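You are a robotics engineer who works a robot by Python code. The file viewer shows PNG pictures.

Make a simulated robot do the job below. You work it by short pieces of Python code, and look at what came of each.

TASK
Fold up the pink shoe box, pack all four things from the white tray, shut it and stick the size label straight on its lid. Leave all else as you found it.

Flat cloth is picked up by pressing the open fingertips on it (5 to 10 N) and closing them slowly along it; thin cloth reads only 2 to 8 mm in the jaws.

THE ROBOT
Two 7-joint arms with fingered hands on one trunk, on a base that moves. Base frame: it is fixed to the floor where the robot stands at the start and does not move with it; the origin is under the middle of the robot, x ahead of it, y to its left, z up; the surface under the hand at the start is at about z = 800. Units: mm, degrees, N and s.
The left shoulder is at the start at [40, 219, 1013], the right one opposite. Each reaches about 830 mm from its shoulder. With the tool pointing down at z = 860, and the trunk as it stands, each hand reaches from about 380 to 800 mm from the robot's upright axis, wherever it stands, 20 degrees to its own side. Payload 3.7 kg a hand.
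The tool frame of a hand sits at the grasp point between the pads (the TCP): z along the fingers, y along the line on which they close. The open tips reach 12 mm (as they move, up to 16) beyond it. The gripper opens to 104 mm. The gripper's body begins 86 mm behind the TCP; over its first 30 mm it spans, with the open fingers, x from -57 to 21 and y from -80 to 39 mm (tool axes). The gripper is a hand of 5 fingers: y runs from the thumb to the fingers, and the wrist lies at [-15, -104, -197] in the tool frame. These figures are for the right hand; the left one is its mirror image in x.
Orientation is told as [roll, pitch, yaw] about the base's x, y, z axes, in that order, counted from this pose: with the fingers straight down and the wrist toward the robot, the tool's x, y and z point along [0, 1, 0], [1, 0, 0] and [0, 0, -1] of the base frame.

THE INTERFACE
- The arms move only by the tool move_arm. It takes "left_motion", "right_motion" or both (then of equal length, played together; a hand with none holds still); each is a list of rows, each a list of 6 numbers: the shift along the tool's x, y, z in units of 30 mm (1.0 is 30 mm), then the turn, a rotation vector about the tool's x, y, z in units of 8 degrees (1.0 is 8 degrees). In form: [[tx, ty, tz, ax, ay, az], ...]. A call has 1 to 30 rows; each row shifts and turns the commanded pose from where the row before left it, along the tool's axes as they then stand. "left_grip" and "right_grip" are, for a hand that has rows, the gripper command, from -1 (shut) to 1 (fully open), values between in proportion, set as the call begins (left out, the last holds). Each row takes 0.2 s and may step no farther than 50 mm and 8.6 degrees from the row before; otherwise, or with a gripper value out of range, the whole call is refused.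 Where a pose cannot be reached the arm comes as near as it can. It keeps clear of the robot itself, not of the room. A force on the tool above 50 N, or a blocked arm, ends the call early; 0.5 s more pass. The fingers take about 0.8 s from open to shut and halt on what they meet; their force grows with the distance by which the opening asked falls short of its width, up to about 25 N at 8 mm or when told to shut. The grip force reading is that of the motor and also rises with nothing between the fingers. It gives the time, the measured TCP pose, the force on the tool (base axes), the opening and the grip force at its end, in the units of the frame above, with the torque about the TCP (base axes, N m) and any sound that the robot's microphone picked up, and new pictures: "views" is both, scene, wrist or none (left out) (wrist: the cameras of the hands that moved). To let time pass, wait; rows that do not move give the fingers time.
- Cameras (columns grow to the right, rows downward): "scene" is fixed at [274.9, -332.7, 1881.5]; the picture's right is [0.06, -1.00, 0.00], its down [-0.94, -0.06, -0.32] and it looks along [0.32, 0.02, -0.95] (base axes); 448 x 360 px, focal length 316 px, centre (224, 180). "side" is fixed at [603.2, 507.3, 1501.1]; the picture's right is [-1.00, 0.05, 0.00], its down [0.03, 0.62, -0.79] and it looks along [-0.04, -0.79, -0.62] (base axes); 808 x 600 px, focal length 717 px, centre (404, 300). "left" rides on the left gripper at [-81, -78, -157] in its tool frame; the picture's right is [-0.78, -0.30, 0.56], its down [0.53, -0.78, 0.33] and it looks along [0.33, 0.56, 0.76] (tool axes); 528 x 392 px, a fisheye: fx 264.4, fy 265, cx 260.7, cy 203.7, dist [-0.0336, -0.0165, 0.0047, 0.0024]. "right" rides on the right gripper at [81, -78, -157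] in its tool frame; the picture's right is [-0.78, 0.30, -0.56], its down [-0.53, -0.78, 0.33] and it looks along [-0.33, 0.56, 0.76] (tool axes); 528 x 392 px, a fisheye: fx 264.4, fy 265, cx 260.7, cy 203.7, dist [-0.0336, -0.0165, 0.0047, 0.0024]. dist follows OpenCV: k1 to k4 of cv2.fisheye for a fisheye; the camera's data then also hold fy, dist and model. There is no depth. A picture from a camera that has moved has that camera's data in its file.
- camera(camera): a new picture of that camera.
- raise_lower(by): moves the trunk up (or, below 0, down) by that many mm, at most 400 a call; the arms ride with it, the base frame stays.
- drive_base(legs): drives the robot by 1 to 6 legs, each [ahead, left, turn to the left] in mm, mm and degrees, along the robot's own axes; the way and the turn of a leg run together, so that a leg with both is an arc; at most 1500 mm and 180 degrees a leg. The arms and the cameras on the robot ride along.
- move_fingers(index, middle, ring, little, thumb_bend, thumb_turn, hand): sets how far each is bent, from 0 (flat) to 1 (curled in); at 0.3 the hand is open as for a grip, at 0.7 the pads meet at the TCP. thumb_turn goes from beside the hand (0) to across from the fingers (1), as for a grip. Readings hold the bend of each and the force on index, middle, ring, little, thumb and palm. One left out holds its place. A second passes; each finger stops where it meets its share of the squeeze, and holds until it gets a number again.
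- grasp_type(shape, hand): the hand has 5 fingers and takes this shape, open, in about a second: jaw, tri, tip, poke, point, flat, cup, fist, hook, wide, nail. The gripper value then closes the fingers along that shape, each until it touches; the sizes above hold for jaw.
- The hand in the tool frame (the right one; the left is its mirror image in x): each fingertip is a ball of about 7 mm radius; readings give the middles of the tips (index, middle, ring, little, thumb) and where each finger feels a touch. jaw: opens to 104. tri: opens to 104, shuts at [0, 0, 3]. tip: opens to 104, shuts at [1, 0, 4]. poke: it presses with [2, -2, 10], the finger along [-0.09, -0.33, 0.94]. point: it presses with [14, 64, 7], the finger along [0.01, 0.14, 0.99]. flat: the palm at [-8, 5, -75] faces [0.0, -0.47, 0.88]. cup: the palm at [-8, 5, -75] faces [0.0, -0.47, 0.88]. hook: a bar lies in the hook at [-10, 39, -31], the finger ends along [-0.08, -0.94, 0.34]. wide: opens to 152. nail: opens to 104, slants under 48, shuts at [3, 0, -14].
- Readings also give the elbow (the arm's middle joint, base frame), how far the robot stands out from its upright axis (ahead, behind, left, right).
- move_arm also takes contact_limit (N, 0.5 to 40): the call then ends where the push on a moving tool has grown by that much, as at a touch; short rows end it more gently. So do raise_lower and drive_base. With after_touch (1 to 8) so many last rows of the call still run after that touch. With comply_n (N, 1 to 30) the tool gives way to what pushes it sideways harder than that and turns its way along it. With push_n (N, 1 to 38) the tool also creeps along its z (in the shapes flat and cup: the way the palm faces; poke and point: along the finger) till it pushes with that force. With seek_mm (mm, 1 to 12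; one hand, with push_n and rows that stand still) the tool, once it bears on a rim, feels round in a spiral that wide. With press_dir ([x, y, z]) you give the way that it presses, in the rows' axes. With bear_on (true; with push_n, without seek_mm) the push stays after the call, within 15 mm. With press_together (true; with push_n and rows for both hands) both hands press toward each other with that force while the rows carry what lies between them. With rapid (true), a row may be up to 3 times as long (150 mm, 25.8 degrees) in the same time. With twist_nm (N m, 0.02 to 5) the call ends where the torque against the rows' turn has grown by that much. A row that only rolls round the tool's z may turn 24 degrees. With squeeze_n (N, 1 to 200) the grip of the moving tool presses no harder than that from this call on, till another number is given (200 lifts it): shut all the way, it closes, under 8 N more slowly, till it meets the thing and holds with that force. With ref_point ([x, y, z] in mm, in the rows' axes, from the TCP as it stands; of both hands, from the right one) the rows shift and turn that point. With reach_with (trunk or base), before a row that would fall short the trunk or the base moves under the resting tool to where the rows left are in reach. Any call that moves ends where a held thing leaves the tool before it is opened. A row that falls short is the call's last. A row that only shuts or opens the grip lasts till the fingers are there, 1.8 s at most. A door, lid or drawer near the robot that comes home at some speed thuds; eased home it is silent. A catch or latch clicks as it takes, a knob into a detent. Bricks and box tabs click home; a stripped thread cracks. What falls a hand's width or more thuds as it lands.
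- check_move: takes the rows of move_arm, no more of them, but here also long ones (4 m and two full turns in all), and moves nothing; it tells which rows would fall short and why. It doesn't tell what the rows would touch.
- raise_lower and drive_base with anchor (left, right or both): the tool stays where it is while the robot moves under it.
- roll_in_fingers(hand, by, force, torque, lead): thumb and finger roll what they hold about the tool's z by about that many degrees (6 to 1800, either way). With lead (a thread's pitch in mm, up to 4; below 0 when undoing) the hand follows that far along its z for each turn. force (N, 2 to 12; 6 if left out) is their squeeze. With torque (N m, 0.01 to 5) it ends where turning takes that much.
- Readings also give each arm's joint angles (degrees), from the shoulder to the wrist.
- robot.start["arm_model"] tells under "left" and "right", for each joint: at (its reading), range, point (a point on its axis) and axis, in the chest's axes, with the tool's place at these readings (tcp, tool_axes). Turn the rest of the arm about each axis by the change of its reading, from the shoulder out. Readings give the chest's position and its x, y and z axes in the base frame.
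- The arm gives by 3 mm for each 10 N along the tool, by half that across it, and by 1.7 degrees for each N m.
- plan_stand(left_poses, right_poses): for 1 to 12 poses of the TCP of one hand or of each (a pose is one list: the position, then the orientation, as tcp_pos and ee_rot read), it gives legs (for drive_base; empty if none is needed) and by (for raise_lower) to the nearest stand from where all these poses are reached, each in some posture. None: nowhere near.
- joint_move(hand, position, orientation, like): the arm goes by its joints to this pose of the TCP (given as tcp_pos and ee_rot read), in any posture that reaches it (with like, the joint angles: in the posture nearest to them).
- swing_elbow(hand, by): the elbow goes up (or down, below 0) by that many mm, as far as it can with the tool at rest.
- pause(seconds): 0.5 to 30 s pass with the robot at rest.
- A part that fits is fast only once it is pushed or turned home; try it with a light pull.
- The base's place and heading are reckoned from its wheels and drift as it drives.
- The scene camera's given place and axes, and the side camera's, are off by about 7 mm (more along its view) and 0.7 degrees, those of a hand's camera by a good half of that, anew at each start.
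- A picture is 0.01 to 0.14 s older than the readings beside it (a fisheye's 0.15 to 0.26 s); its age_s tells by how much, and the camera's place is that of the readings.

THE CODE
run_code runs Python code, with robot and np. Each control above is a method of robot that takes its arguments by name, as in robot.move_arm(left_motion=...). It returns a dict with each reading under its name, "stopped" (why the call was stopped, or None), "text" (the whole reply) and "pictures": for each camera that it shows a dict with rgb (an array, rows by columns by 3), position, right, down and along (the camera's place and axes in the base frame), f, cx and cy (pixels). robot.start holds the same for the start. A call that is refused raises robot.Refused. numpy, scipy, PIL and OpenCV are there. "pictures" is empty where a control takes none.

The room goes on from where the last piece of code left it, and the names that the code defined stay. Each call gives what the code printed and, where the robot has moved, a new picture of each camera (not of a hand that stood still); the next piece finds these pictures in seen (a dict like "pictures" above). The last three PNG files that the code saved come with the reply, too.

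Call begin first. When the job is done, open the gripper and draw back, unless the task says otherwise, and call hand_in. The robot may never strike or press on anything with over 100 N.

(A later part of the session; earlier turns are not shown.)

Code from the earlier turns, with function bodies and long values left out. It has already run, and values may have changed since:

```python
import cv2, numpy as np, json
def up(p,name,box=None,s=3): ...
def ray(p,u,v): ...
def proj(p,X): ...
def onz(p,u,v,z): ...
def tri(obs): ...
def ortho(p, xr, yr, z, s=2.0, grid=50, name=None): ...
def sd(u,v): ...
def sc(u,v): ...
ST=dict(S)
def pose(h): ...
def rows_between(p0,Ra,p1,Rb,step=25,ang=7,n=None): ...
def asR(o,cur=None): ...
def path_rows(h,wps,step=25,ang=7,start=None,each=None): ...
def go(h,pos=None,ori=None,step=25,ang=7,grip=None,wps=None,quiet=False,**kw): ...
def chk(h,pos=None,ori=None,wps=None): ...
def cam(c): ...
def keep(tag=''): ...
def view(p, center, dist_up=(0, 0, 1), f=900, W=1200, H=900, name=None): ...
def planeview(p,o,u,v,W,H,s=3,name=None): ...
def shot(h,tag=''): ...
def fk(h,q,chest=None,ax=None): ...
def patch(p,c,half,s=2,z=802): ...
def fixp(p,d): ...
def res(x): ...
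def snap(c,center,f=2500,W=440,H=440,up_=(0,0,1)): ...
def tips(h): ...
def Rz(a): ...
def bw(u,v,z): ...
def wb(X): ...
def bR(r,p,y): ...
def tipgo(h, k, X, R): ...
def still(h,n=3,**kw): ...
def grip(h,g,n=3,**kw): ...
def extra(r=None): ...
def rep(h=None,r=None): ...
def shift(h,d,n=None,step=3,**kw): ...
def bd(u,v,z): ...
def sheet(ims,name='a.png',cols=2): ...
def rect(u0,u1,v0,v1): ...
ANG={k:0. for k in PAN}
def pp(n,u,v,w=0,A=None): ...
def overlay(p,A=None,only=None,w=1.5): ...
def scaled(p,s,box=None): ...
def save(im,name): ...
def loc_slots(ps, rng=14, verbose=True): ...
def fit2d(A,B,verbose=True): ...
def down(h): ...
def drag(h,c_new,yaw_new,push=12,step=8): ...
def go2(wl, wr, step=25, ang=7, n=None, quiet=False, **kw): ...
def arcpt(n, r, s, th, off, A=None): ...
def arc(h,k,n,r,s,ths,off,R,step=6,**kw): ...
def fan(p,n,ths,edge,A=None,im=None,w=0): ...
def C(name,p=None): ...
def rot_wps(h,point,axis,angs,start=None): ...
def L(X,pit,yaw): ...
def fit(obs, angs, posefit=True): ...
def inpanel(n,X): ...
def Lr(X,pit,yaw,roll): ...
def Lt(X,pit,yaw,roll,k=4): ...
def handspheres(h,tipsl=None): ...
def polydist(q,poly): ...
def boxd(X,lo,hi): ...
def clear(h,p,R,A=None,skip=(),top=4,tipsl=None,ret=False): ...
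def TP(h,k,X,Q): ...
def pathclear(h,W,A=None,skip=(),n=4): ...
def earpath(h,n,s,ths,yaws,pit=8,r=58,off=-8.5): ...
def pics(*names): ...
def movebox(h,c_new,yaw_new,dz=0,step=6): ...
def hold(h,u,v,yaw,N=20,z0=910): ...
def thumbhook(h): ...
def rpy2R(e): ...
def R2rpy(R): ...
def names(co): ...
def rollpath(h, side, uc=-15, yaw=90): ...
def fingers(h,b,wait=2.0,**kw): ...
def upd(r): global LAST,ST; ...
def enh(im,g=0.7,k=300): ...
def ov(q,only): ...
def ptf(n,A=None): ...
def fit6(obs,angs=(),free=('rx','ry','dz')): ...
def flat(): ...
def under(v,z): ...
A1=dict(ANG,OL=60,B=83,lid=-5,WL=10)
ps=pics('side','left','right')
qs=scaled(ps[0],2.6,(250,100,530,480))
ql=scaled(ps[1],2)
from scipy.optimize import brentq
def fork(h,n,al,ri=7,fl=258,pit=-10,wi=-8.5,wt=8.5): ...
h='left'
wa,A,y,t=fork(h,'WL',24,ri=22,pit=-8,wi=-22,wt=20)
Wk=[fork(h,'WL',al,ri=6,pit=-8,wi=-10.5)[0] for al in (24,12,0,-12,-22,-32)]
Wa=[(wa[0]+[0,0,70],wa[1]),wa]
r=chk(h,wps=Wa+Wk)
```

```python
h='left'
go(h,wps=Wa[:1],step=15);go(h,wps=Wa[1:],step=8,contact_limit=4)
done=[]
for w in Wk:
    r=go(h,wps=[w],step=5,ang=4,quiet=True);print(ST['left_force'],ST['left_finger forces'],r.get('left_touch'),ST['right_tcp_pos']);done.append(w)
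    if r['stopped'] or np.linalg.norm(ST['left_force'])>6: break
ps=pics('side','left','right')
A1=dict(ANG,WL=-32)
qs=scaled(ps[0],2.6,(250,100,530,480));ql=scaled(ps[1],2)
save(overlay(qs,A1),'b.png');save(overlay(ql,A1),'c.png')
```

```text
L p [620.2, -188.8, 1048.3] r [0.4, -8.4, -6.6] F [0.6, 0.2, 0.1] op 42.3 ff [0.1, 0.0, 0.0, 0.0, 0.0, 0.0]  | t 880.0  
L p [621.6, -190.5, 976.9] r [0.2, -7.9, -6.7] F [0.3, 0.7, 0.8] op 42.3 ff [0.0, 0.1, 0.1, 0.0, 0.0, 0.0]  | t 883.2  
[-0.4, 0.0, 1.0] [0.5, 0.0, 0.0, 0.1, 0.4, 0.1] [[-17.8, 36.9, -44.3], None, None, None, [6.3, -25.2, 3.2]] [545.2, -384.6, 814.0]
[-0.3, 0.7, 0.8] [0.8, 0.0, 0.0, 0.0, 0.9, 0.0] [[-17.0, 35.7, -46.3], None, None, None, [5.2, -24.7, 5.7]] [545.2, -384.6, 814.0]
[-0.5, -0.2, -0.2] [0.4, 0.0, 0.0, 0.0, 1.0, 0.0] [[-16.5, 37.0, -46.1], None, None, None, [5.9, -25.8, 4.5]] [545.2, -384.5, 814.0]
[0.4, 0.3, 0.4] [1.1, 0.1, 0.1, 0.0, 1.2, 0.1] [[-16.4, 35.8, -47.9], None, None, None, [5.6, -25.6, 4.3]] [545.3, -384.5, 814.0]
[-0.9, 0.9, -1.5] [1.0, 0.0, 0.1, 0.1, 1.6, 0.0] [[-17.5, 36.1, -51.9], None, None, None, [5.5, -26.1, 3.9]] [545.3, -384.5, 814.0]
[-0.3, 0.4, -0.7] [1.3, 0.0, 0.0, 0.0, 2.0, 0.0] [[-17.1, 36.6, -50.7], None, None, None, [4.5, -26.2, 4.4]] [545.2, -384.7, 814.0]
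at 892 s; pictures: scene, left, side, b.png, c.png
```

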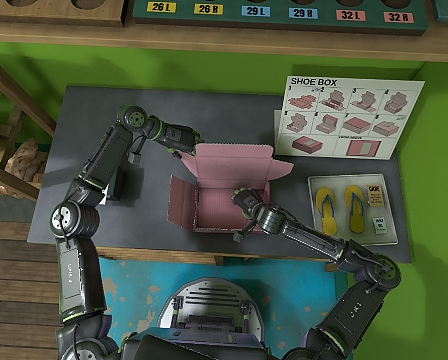

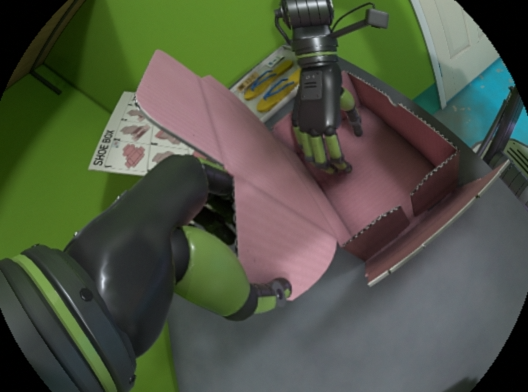

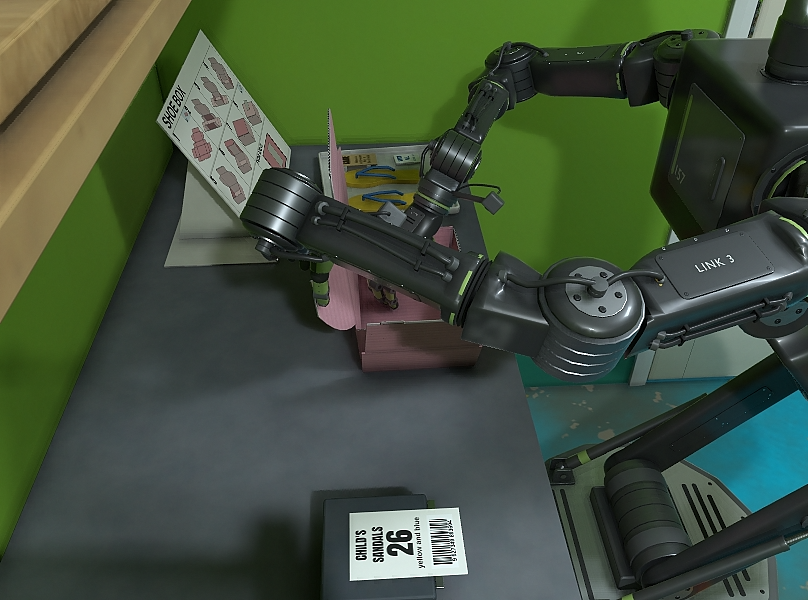

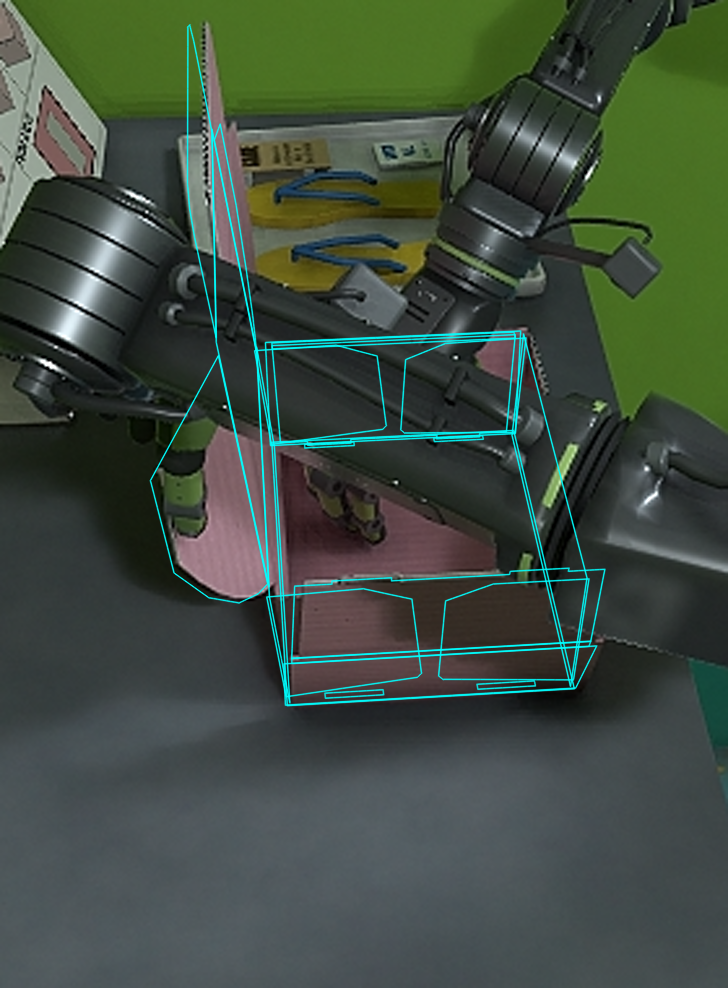

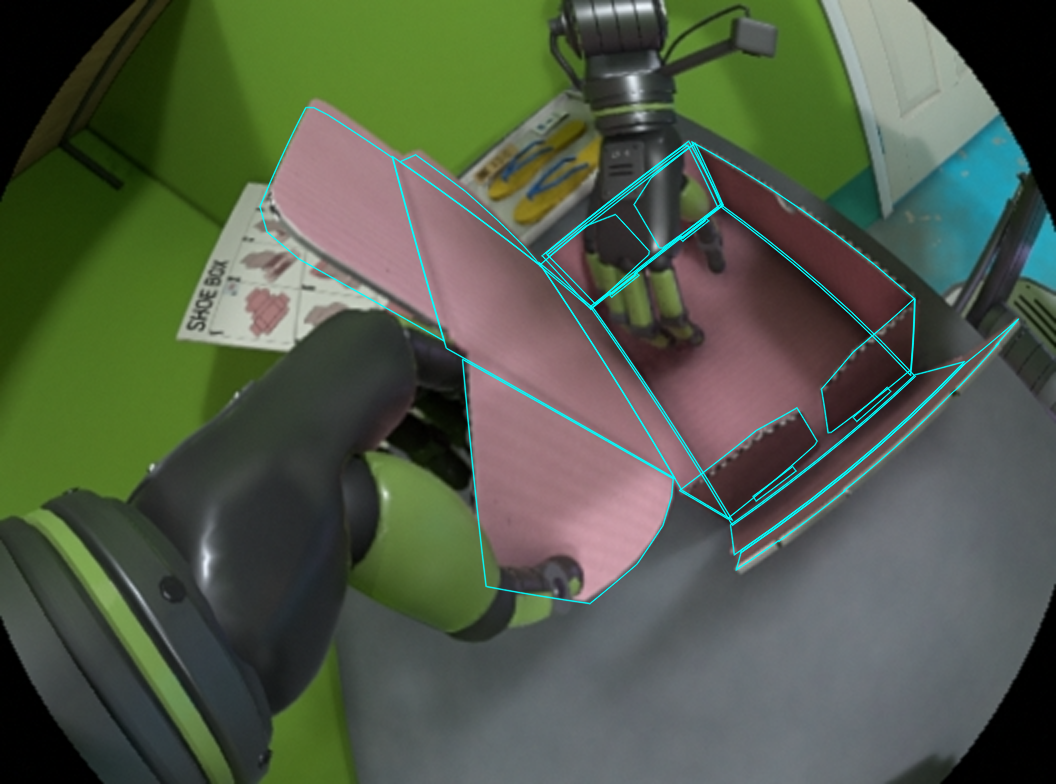

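```python
h='left'
wr=fork(h,'WL',7,ri=22,pit=-8,wi=-22,wt=20)[0]
go(h,wps=[Wk[4],Wk[3],Wk[2],wr,(wr[0]+[0,0,65],wr[1])],step=8,ang=5)
go(h,bw(-15,290,1030),bR(0,0,-80),step=15)
ANG['WL']=8
ps=pics('side','left','right')
qs=scaled(ps[0],2.6,(250,100,530,480));ql=scaled(ps[1],2);qr=scaled(ps[2],2.5,(60,0,460,200))
save(overlay(qs),'b.png');save(overlay(ql),'c.png');save(overlay(qr),'a.png')
```

```text
L p [632.3, -186.4, 1041.6] r [-0.2, -8.2, -24.4] F [-0.3, 0.8, 0.0] op 42.0 ff [0.1, 0.1, 0.0, 0.0, 0.1, 0.0]  | t 897.5  
L p [516.0, -56.7, 1031.4] r [0.0, 0.1, -77.7] F [-0.6, -0.7, -0.7] op 42.0 ff [0.0, 0.1, 0.0, 0.1, 0.0, 0.1]  | t 901.2
at 902 s; pictures: scene, left, side, b.png, c.png, a.png
```

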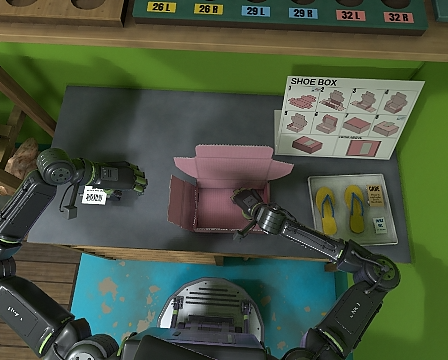

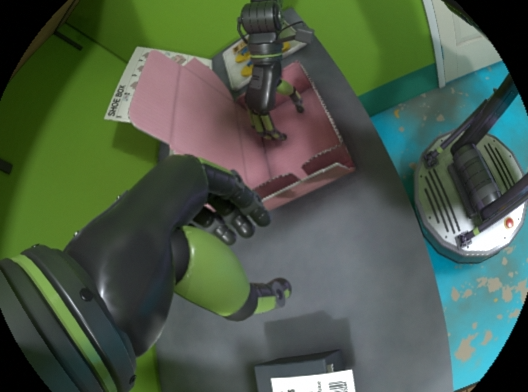

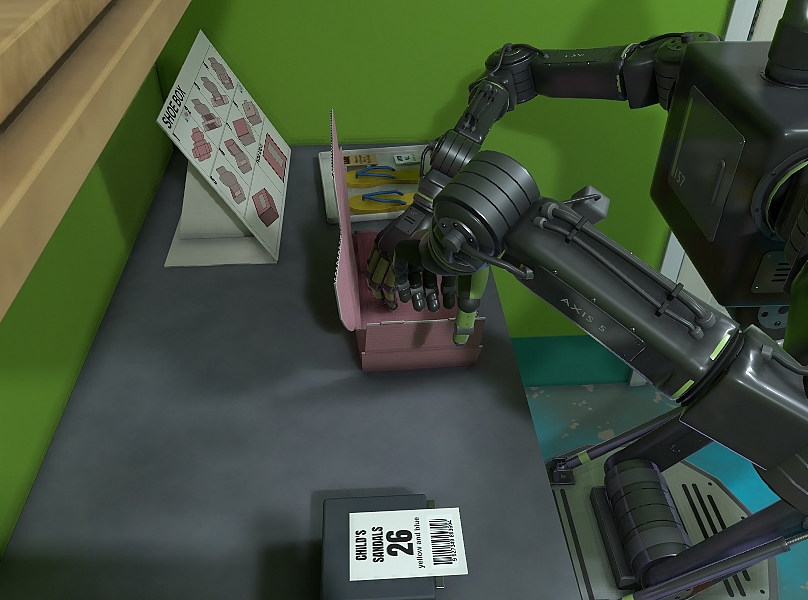

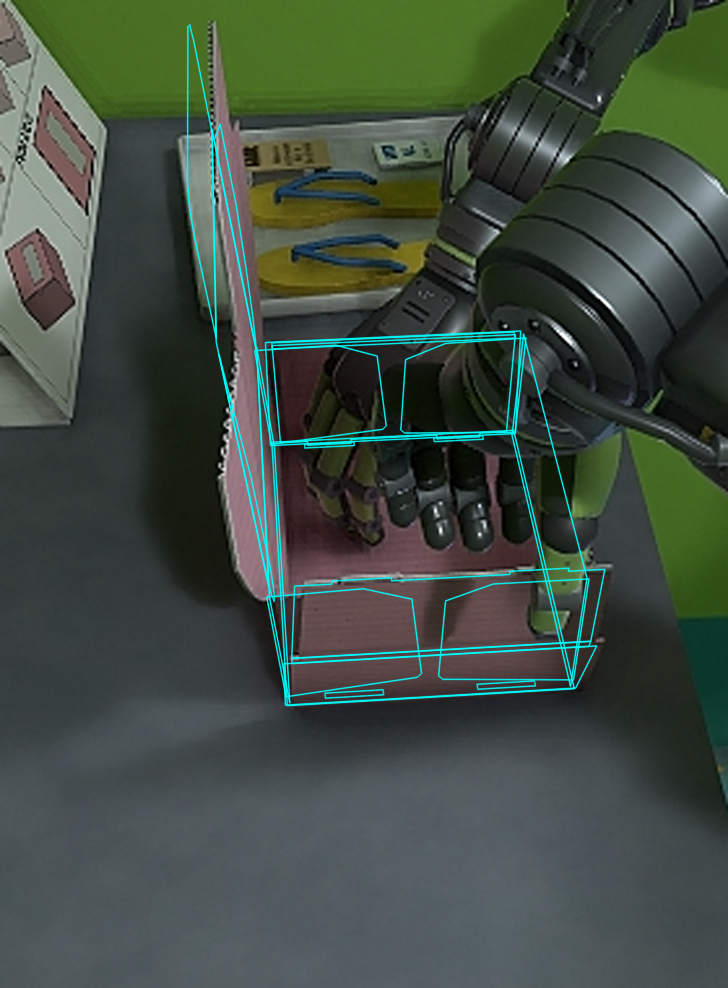

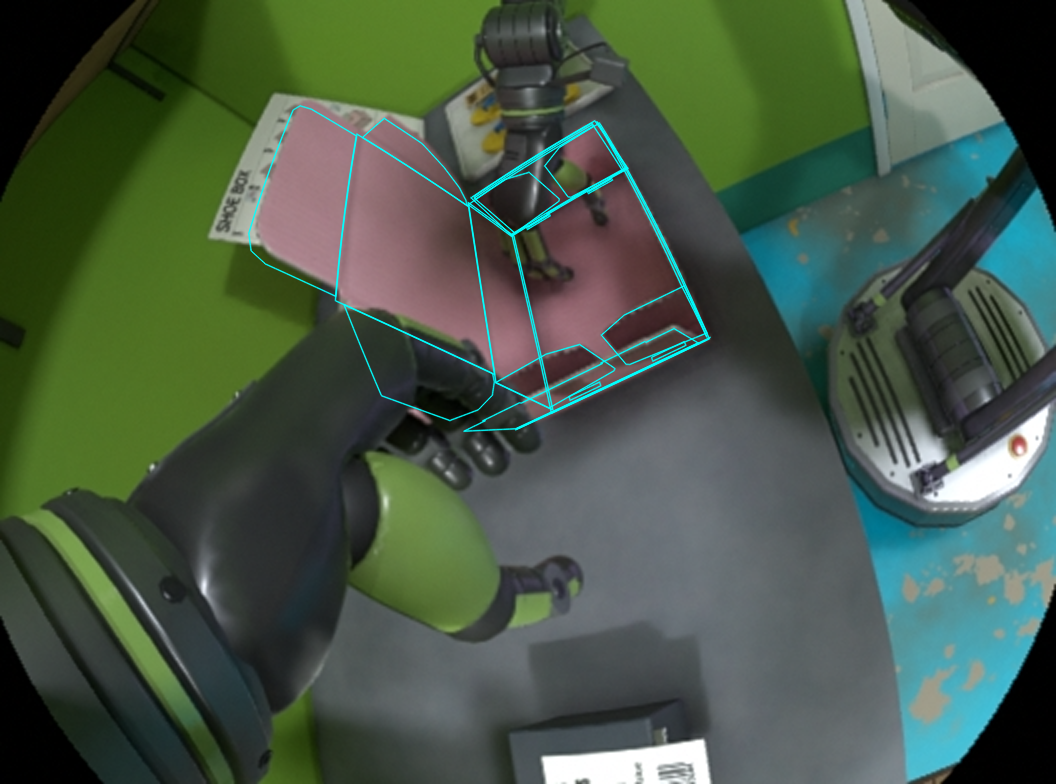

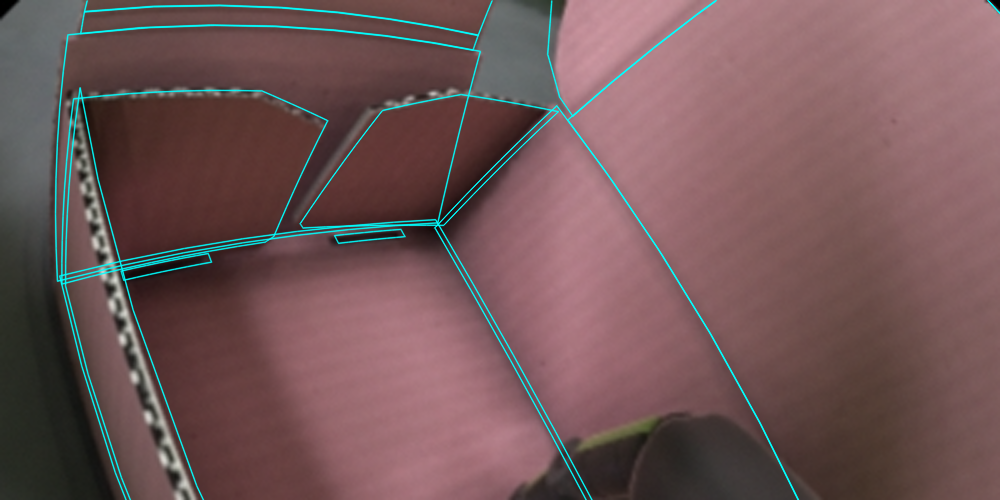

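```python
h='left'
ANG.update(WL=-5,lid=1,B=84.5,BeL=88)
upd(robot.move_fingers(index=0.24,middle=0.25,ring=0.25,little=0.25,thumb_bend=0.66,hand=h));upd(robot.pause(seconds=5))
print(ST['left_fingertips'],ST['left_bend'])
def rollpath(h,side,uc=-15,yaw=90):
    sg=-1 if side=='R' else 1
    Q=bR(0,0,-sg*yaw);out=[]
    ft=np.array(ST[h+'_fingertips']);k=(ft[0]+ft[1])/2;k[0]=0
    for O_,ph,off in [(59,10,28),(60,10,11),(70,18,10),(81,27,9),(90,36,8.5),(90,47,8.5),(90,58,8.5),(90,70,8.5),(90,82,8.5),(90,94,8.5)]:
        A=dict(ANG);A['O'+side]=O_;A['S'+side]=ph/2;A['I'+side]=ph/2
        out.append((TP(h,k,arcpt('I'+side,58,uc,ph/2,-off,A),Q),A))
    return out
RP=rollpath(h,'L');w0=RP[0][0];Q=w0[1]
W=[(w0[0]+bd(0,10,75),Q),(w0[0]+bd(0,5,0),Q)]
pathclear(h,W,n=2)
W3=[(bw(-15,125,879),Q),(bw(-15,121.5,872),Q),(bw(-15,121,860),Q)]
r=chk(h,wps=W+[w for w,A in RP]+W3+[(bw(-15,121,828),Q)])
assert 'every row' in r['text'] and abs(ST['left_bend'][4]-0.66)<0.03 and max(ST['left_bend'][:3])<0.28
r=go(h,wps=W,step=12)
for w in [w for w,A in RP[1:]]+W3:
    r=go(h,wps=[w],step=5,quiet=True);print(wb(pose(h)[0]).round(1),ST['left_force'],ST['left_finger forces'],ST['right_tcp_pos'])
    if r['stopped'] or np.linalg.norm(ST['left_force'])>7: break
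ANG.update(OL=90,SL=58,IL=58)
ps=pics('side','left','right')
qs=scaled(ps[0],2.6,(250,100,530,480));ql=scaled(ps[1],2);qr=scaled(ps[2],2.5,(60,0,460,200))
save(overlay(ql),'c.png');save(overlay(qr),'a.png')
```

```text
[[-7.2, 66.0, 0.5], [11.0, 67.3, 2.4], [28.6, 65.3, -3.0], [44.6, 60.8, -20.5], [-2.1, -12.8, 3.0]] [0.25, 0.25, 0.25, 0.26, 0.66, 1.0]
   f0/IL:63 f1/IL:63 f2/IL:67
   f0/IL:47 f1/IL:47 f2/IL:52
--
   f1/IL:20 f0/IL:20 f2/IL:24
   f1/IL:13 f0/IL:17 f2/IL:17
--
every row is in reach
left fingertips at the last pose, as now bent (base frame): [[519.0, -290.0, 828.0], [537.0, -290.0, 825.0], [554.0, -288.0, 830.0], [571.0, -282.0, 849.0], [520.0, -211.0, 825.0]]
L p [514.7, -59.6, 921.7] r [0.1, -0.1, -87.3] F [-0.5, 0.8, -0.2] op 64.2 ff [0.0, 0.0, 0.0, 0.0, 0.1, 0.0]  | t 910.3  
[-14.5 261.6 926.5] [0.2, 0.4, -0.2] [0.1, 0.1, 0.0, 0.0, 0.0, 0.0] [545.3, -384.4, 814.0]
[-15.7 231.2 942.8] [0.2, -0.2, -0.2] [0.0, 0.3, 0.0, 0.0, 0.0, 0.0] [545.3, -384.4, 814.0]
[-15.  191.6 946. ] [-0.3, 1.2, 1.1] [0.0, 0.5, 0.0, 0.0, 0.1, 0.1] [545.2, -384.5, 814.0]
[-14.2 160.1 941.7] [1.1, 0.3, 1.0] [0.0, 1.7, 0.0, 0.0, 0.0, 0.0] [545.1, -384.5, 814.0]
[-13.9 150.7 933.5] [0.9, 1.3, 2.5] [0.0, 2.3, 0.0, 0.0, 0.0, 0.0] [545.1, -384.5, 814.0]
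[-16.9 141.1 925.3] [0.2, 3.0, 1.2] [0.1, 2.1, 0.1, 0.1, 0.0, 0.0] [545.1, -384.6, 814.0]
[-14.3 134.4 915. ] [0.2, 1.1, 1.8] [0.1, 2.1, 0.1, 0.0, 0.0, 0.0] [545.0, -384.6, 814.0]
[-16.9 127.5 905.7] [-0.1, -0.5, 2.1] [0.1, 1.6, 0.0, 0.0, 0.1, 0.0] [544.9, -384.7, 814.0]
[-13.8 126.9 891.9] [-0.4, -0.9, 1.9] [0.0, 1.7, 0.1, 0.1, 0.0, 0.0] [545.0, -384.7, 814.0]
[-15.7 125.  877.8] [-0.5, -0.5, 1.8] [0.0, 1.6, 0.1, 0.0, 0.0, 0.0] [544.9, -384.7, 814.0]
[-15.1 121.9 869.7] [0.0, -0.4, 1.5] [0.1, 1.0, 0.0, 0.0, 0.0, 0.0] [545.0, -384.7, 814.0]
[-12.2 119.3 861.8] [0.2, -0.3, 0.3] [0.0, 1.7, 0.0, 0.1, 0.0, 0.1] [545.0, -384.7, 814.0]
at 927 s; pictures: scene, left, side, c.png, a.png
```

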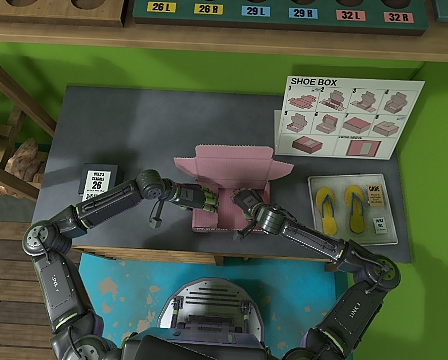

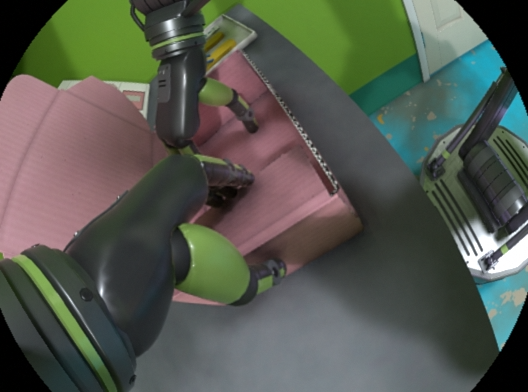

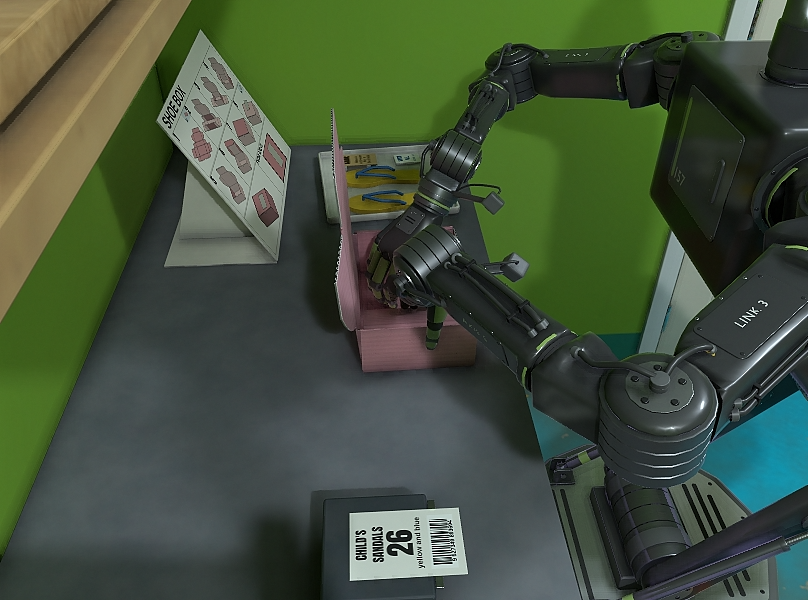

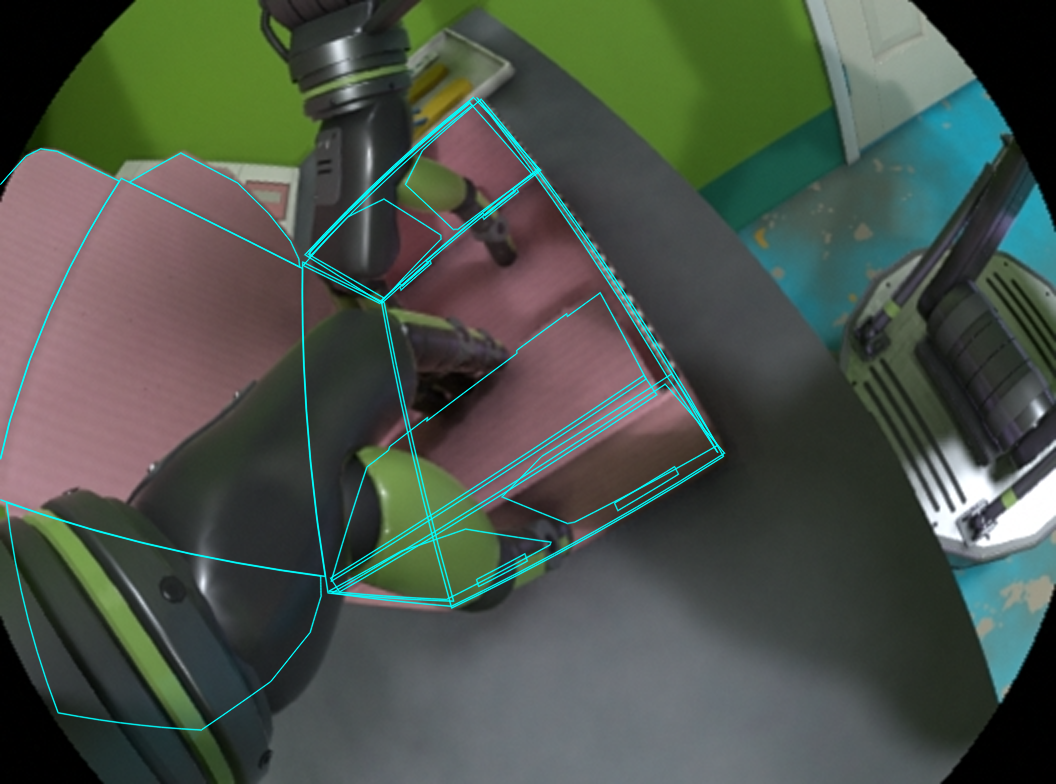

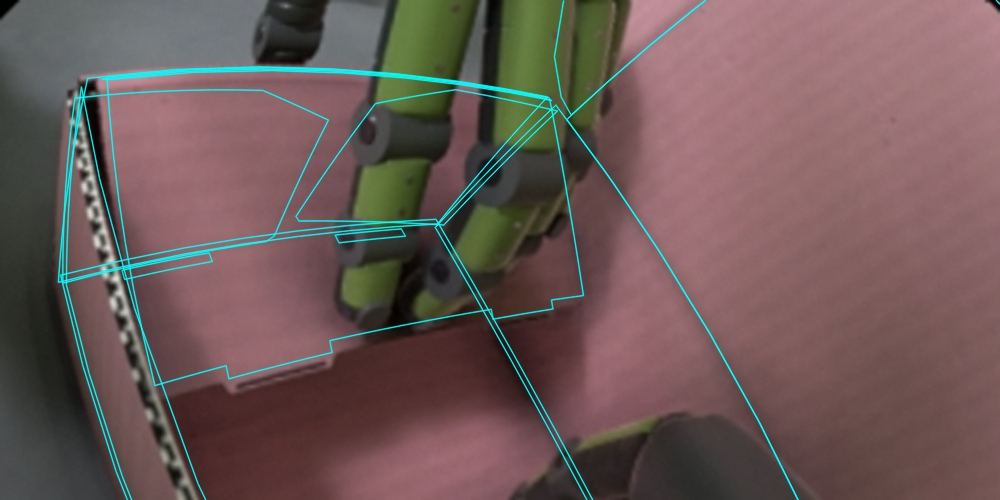

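```python
h='left'
fingers(h,0.38,wait=3)
go(h,bw(-15,121,845),Q,step=4)
fingers(h,0.5,wait=3)
go(h,bw(-15,121,833),Q,step=4)
still(h,1,squeeze_n=25)
r=upd(robot.move_fingers(index=0.75,middle=0.75,ring=0.75,little=0.7,hand=h));rep(h)
for i in range(5):
    r=upd(robot.pause(seconds=1.5));print(ST['left_opening'],ST['left_bend'],ST['left_finger forces'],ST['left_mean force'])
ps=pics('left','right')
save(enh(scaled(ps[1],5,(70,0,290,140))['rgb']),'a.png');save(enh(scaled(ps[0],5,(200,150,390,300))['rgb'],0.7,280),'b.png')
```

```text
bend [0.35, 0.38, 0.41, 0.39, 0.66, 1.0] ff [0.0, 1.6, 0.0, 0.1, 2.2, 0.0] F [-0.05, -0.48, 1.05] tips [[-4.0, 72.0, 857.0], [-16.0, 131.0, 861.0]] []
L p [523.5, -224.3, 846.2] r [0.2, -0.4, -87.4] F [-0.4, -0.5, 1.9] op 47.9 ff [0.0, 1.6, 0.0, 0.0, 0.0, 0.0] [None, [9.7, 42.1, 7.9], None, None, None] | t 933.5 STOP stopped in row 5 (left hand): the held thing left the tool; the commanded pose is now the  
bend [0.51, 0.51, 0.51, 0.46, 0.66, 1.0] ff [0.5, 1.2, 0.6, 0.0, 0.0, 0.1] F [0.03, -2.54, 0.02] tips [[-2.0, 88.0, 843.0], [-14.0, 133.0, 842.0]] []
L p [523.6, -224.9, 835.1] r [0.2, -0.4, -87.4] F [0.1, -2.2, 2.0] op 31.8 ff [0.0, 1.0, 1.1, 0.1, 0.1, 0.1] [None, [10.8, 25.6, 5.1], [28.8, 25.1, 2.4], None, None] | t 939.0  
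L p [522.7, -229.9, 835.0] r [-0.1, -0.1, -87.9] F [1.2, -10.7, 0.4] op 20.9 ff [5.8, 0.0, 1.9, 8.1, 6.3, 0.0] [[-9.2, 13.8, 4.2], None, [28.0, 12.8, 2.7], [44.3, 8.5, -11.3], [0.1, -9.7, 3.5]] | t 941.0  
20.1 [0.62, 0.58, 0.62, 0.67, 0.67, 1.0] [6.9, 0.0, 2.4, 8.9, 10.3, 0.0] [0.79, -9.39, 1.15]
19.9 [0.62, 0.58, 0.62, 0.67, 0.67, 1.0] [6.7, 0.0, 2.4, 8.9, 10.2, 0.0] [0.24, -8.78, 1.36]
19.9 [0.62, 0.58, 0.62, 0.67, 0.67, 1.0] [6.7, 0.0, 2.4, 9.0, 9.9, 0.0] [0.23, -8.53, 1.58]
19.9 [0.62, 0.58, 0.62, 0.67, 0.67, 1.0] [6.8, 0.0, 2.3, 9.0, 10.2, 0.0] [0.22, -8.56, 1.36]
19.9 [0.62, 0.58, 0.62, 0.67, 0.67, 1.0] [6.7, 0.0, 2.3, 8.9, 10.1, 0.0] [0.5, -8.48, 1.34]
at 949 s; pictures: scene, left, side, a.png, b.png
```

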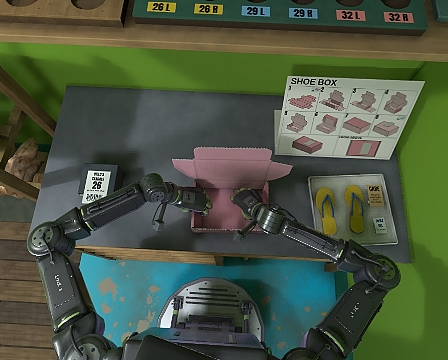

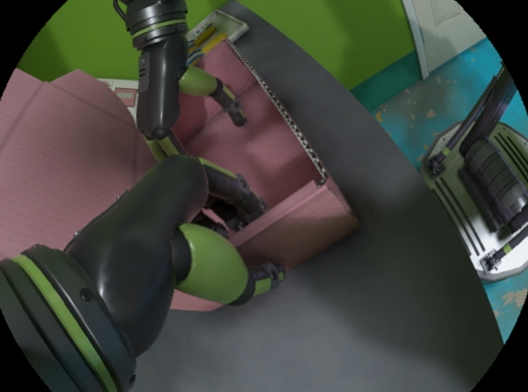

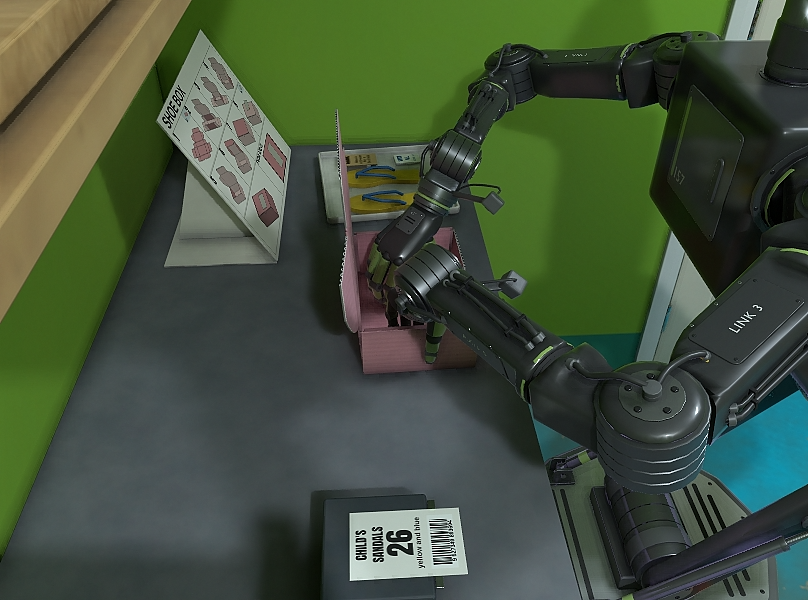

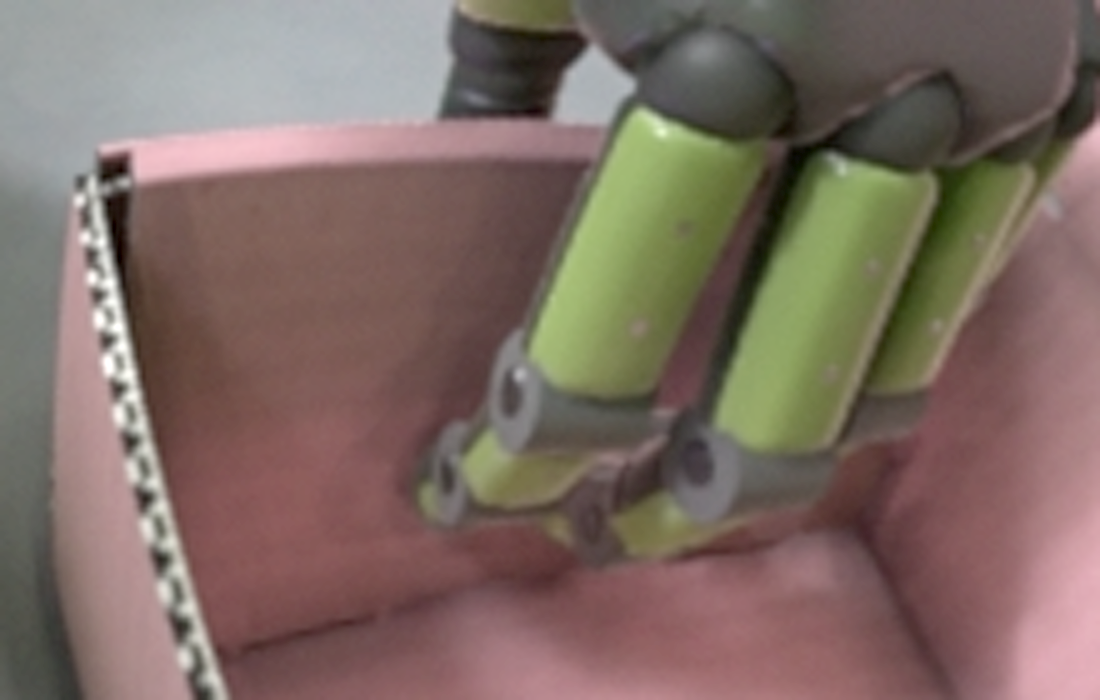

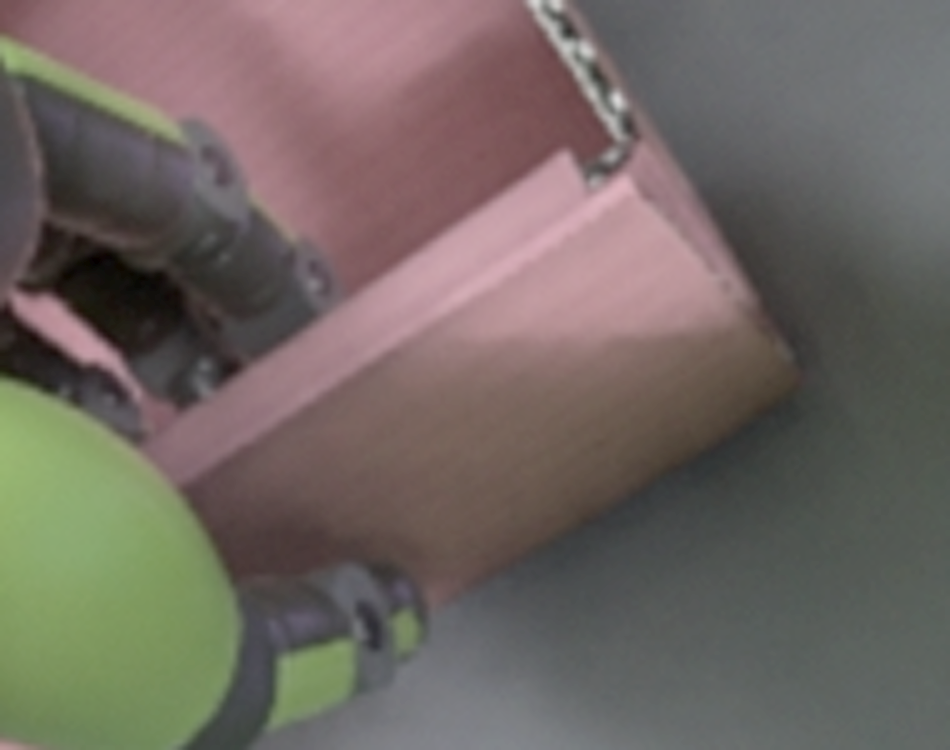

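```python
h='left'
upd(robot.move_fingers(index=0.55,middle=0.55,ring=0.55,little=0.45,thumb_bend=0.66,hand=h));rep(h)
go(h,bw(-15,121,828),Q,step=3,squeeze_n=200)
for rep_ in range(3):
    r=upd(robot.move_fingers(index=0.76,middle=0.76,ring=0.76,hand=h));rep(h)
    for i in range(2):
        r=upd(robot.pause(seconds=1.5));print(ST['left_opening'],ST['left_bend'],ST['left_finger forces'],ST['left_mean force'])
    if ST['left_opening']<8.5: break
ps=pics('left','right')
save(enh(scaled(ps[1],5,(70,0,290,140))['rgb']),'a.png');save(enh(scaled(ps[0],5,(200,150,390,300))['rgb'],0.7,280),'b.png')
```

```text
L p [523.4, -222.3, 833.6] r [-0.3, -0.1, -87.3] F [0.6, -1.4, -0.1] op 30.8 ff [0.1, 0.4, 0.3, 0.0, 0.0, 0.0] [None, [10.9, 20.6, 4.5], [30.0, 19.9, 3.3], None, None] | t 950.9  
L p [523.9, -224.5, 828.1] r [0.2, -0.1, -87.4] F [-0.2, -0.2, 0.7] op 31.0 ff [0.6, 0.2, 0.0, 0.0, 0.0, 0.0] [[-8.9, 22.9, 4.2], None, None, None, None] | t 952.0  
L p [521.9, -229.3, 827.7] r [0.2, -0.2, -87.9] F [0.0, -6.8, 0.6] op 23.7 ff [0.0, 6.6, 6.0, 0.0, 6.0, 0.0] [None, [14.3, 12.4, 3.4], [28.6, 11.1, -0.1], None, [0.0, -11.9, 2.5]] | t 953.4  
24.1 [0.6, 0.66, 0.66, 0.46, 0.65, 1.0] [0.0, 6.2, 4.9, 0.0, 4.3, 0.1] [0.4, -7.82, -0.01]
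24.0 [0.6, 0.66, 0.66, 0.46, 0.65, 1.0] [0.0, 5.9, 5.0, 0.0, 4.1, 0.1] [0.34, -7.66, 0.03]
L p [522.9, -228.1, 826.8] r [0.2, 0.1, -87.7] F [1.5, -7.1, -0.2] op 14.0 ff [6.0, 4.1, 4.5, 0.0, 8.3, 0.1] [[-6.9, 5.5, 1.8], [10.6, 5.1, 1.2], [25.6, 4.0, -3.0], None, [-2.0, -12.7, 4.2]] | t 957.4  
13.0 [0.71, 0.71, 0.71, 0.46, 0.66, 1.0] [5.7, 3.5, 4.2, 0.1, 8.0, 0.0] [1.4, -6.67, -0.01]
11.9 [0.71, 0.71, 0.71, 0.46, 0.66, 1.0] [5.4, 3.1, 3.9, 0.1, 7.8, 0.0] [1.16, -5.65, 0.08]
L p [521.8, -227.9, 824.7] r [-0.1, 0.2, -87.8] F [0.1, -7.1, -1.0] op 7.1 ff [4.9, 3.3, 4.2, 0.1, 5.5, 0.0] [[-5.2, -2.5, -2.4], [10.8, -2.1, -4.3], [28.0, -2.8, -6.7], None, [-0.5, -13.9, 2.8]] | t 961.5  
6.1 [0.73, 0.74, 0.73, 0.46, 0.66, 1.0] [4.9, 3.2, 4.3, 0.0, 5.8, 0.0] [-0.39, -6.71, 0.12]
6.1 [0.73, 0.74, 0.73, 0.46, 0.66, 1.0] [4.9, 3.1, 4.4, 0.0, 5.8, 0.0] [-0.41, -6.54, 0.07]
at 965 s; pictures: scene, left, side, a.png, b.png
```

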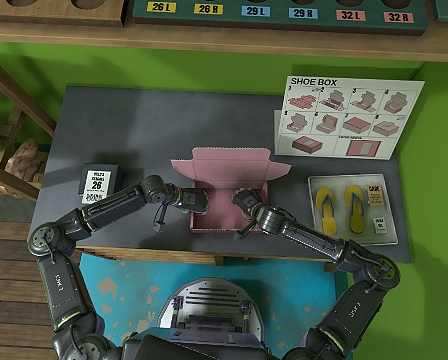

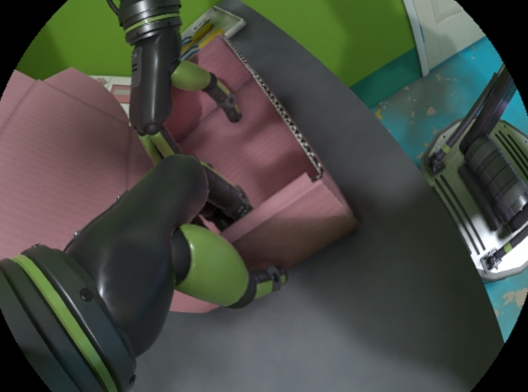

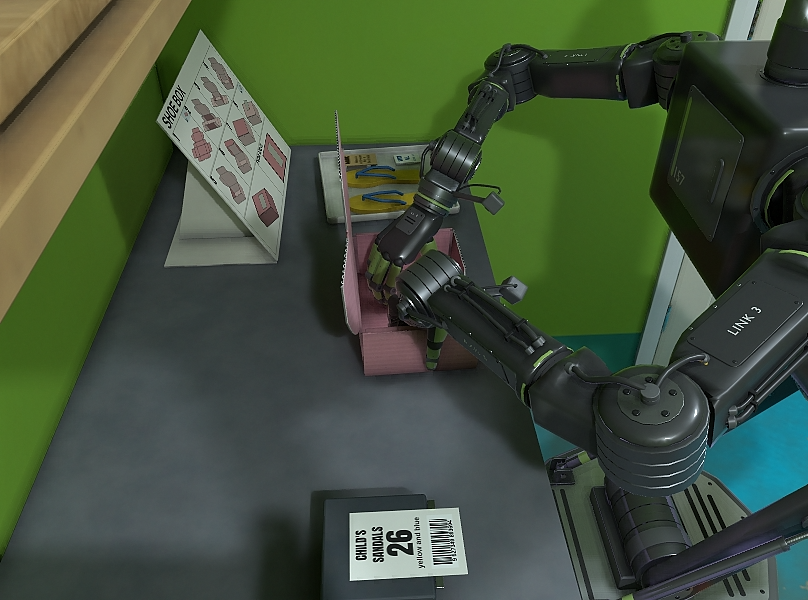

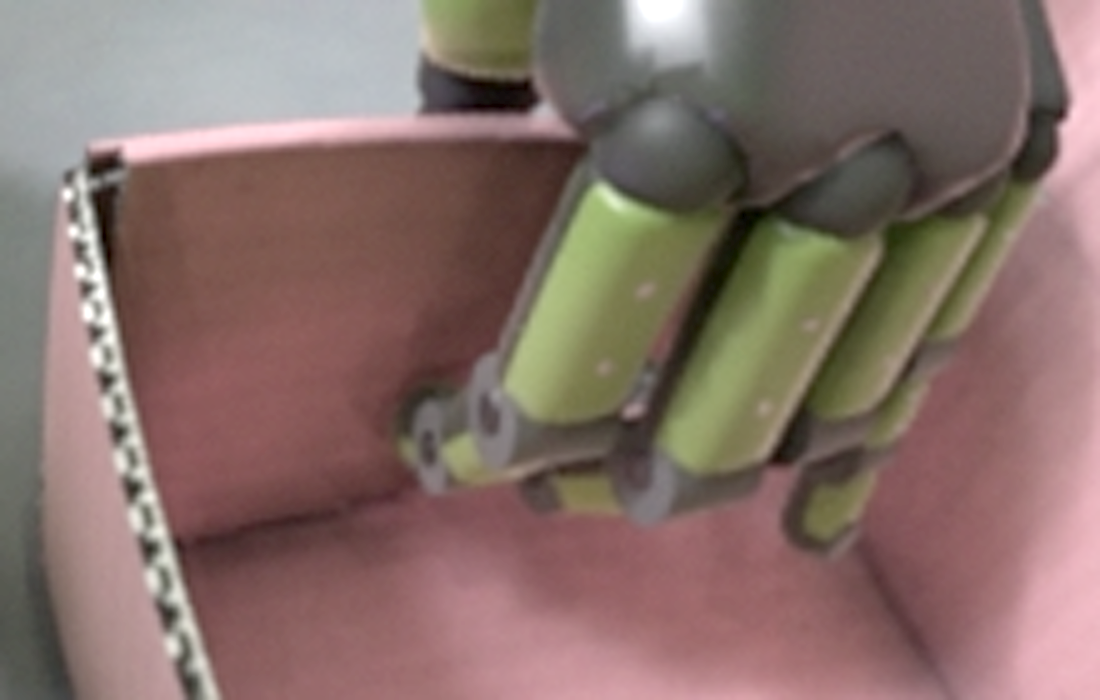

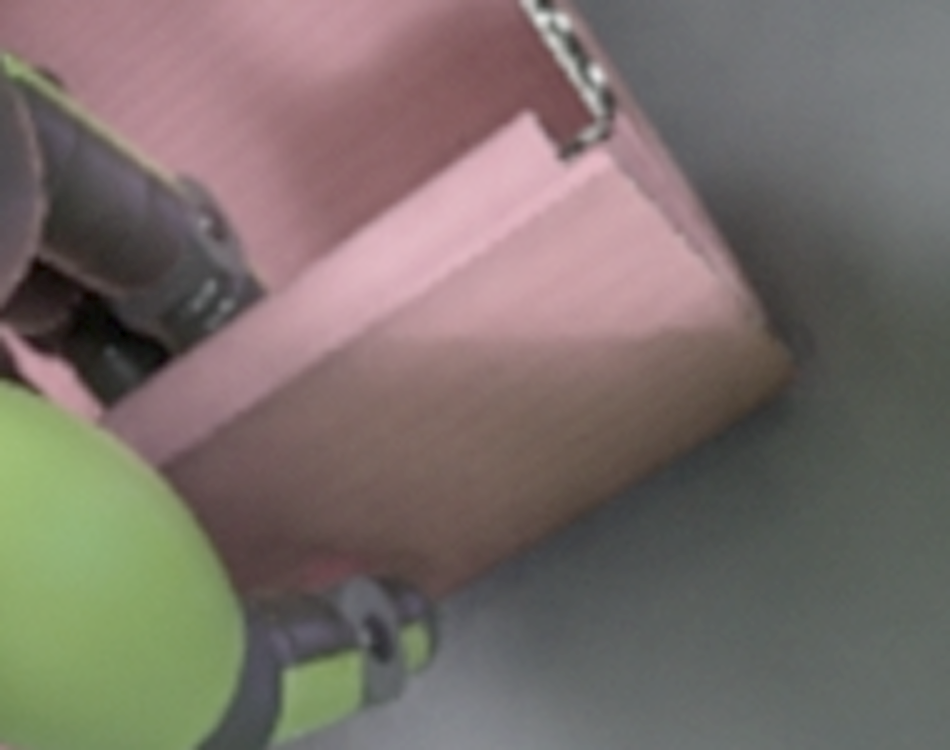

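```python
h='left'
r=upd(robot.move_fingers(index=0.56,middle=0.56,ring=0.56,little=0.45,thumb_bend=0.62,hand=h));rep(h)
r=upd(robot.pause(seconds=2));rep(h);print(ST['left_bend'])
ps=pics('left','right')
save(enh(scaled(ps[1],5,(70,0,290,140))['rgb']),'a.png');save(enh(scaled(ps[0],5,(200,150,390,300))['rgb'],0.7,280),'b.png')
```

```text
SOUND> 966.3 heard: click, click
L p [522.8, -223.8, 829.1] r [0.3, 0.0, -87.4] F [0.1, -0.3, 0.3] op 29.8 ff [0.0, 0.0, 0.0, 0.0, 0.0, 0.0]  | t 966.3  {'heard': 'click, click'}
L p [522.8, -223.9, 829.1] r [0.3, 0.0, -87.4] F [-0.6, -0.4, 0.2] op 29.1 ff [0.0, 0.1, 0.1, 0.0, 0.0, 0.0]  | t 968.3  
[0.56, 0.57, 0.56, 0.45, 0.62, 1.0]
at 969 s; pictures: scene, left, side, a.png, b.png
```

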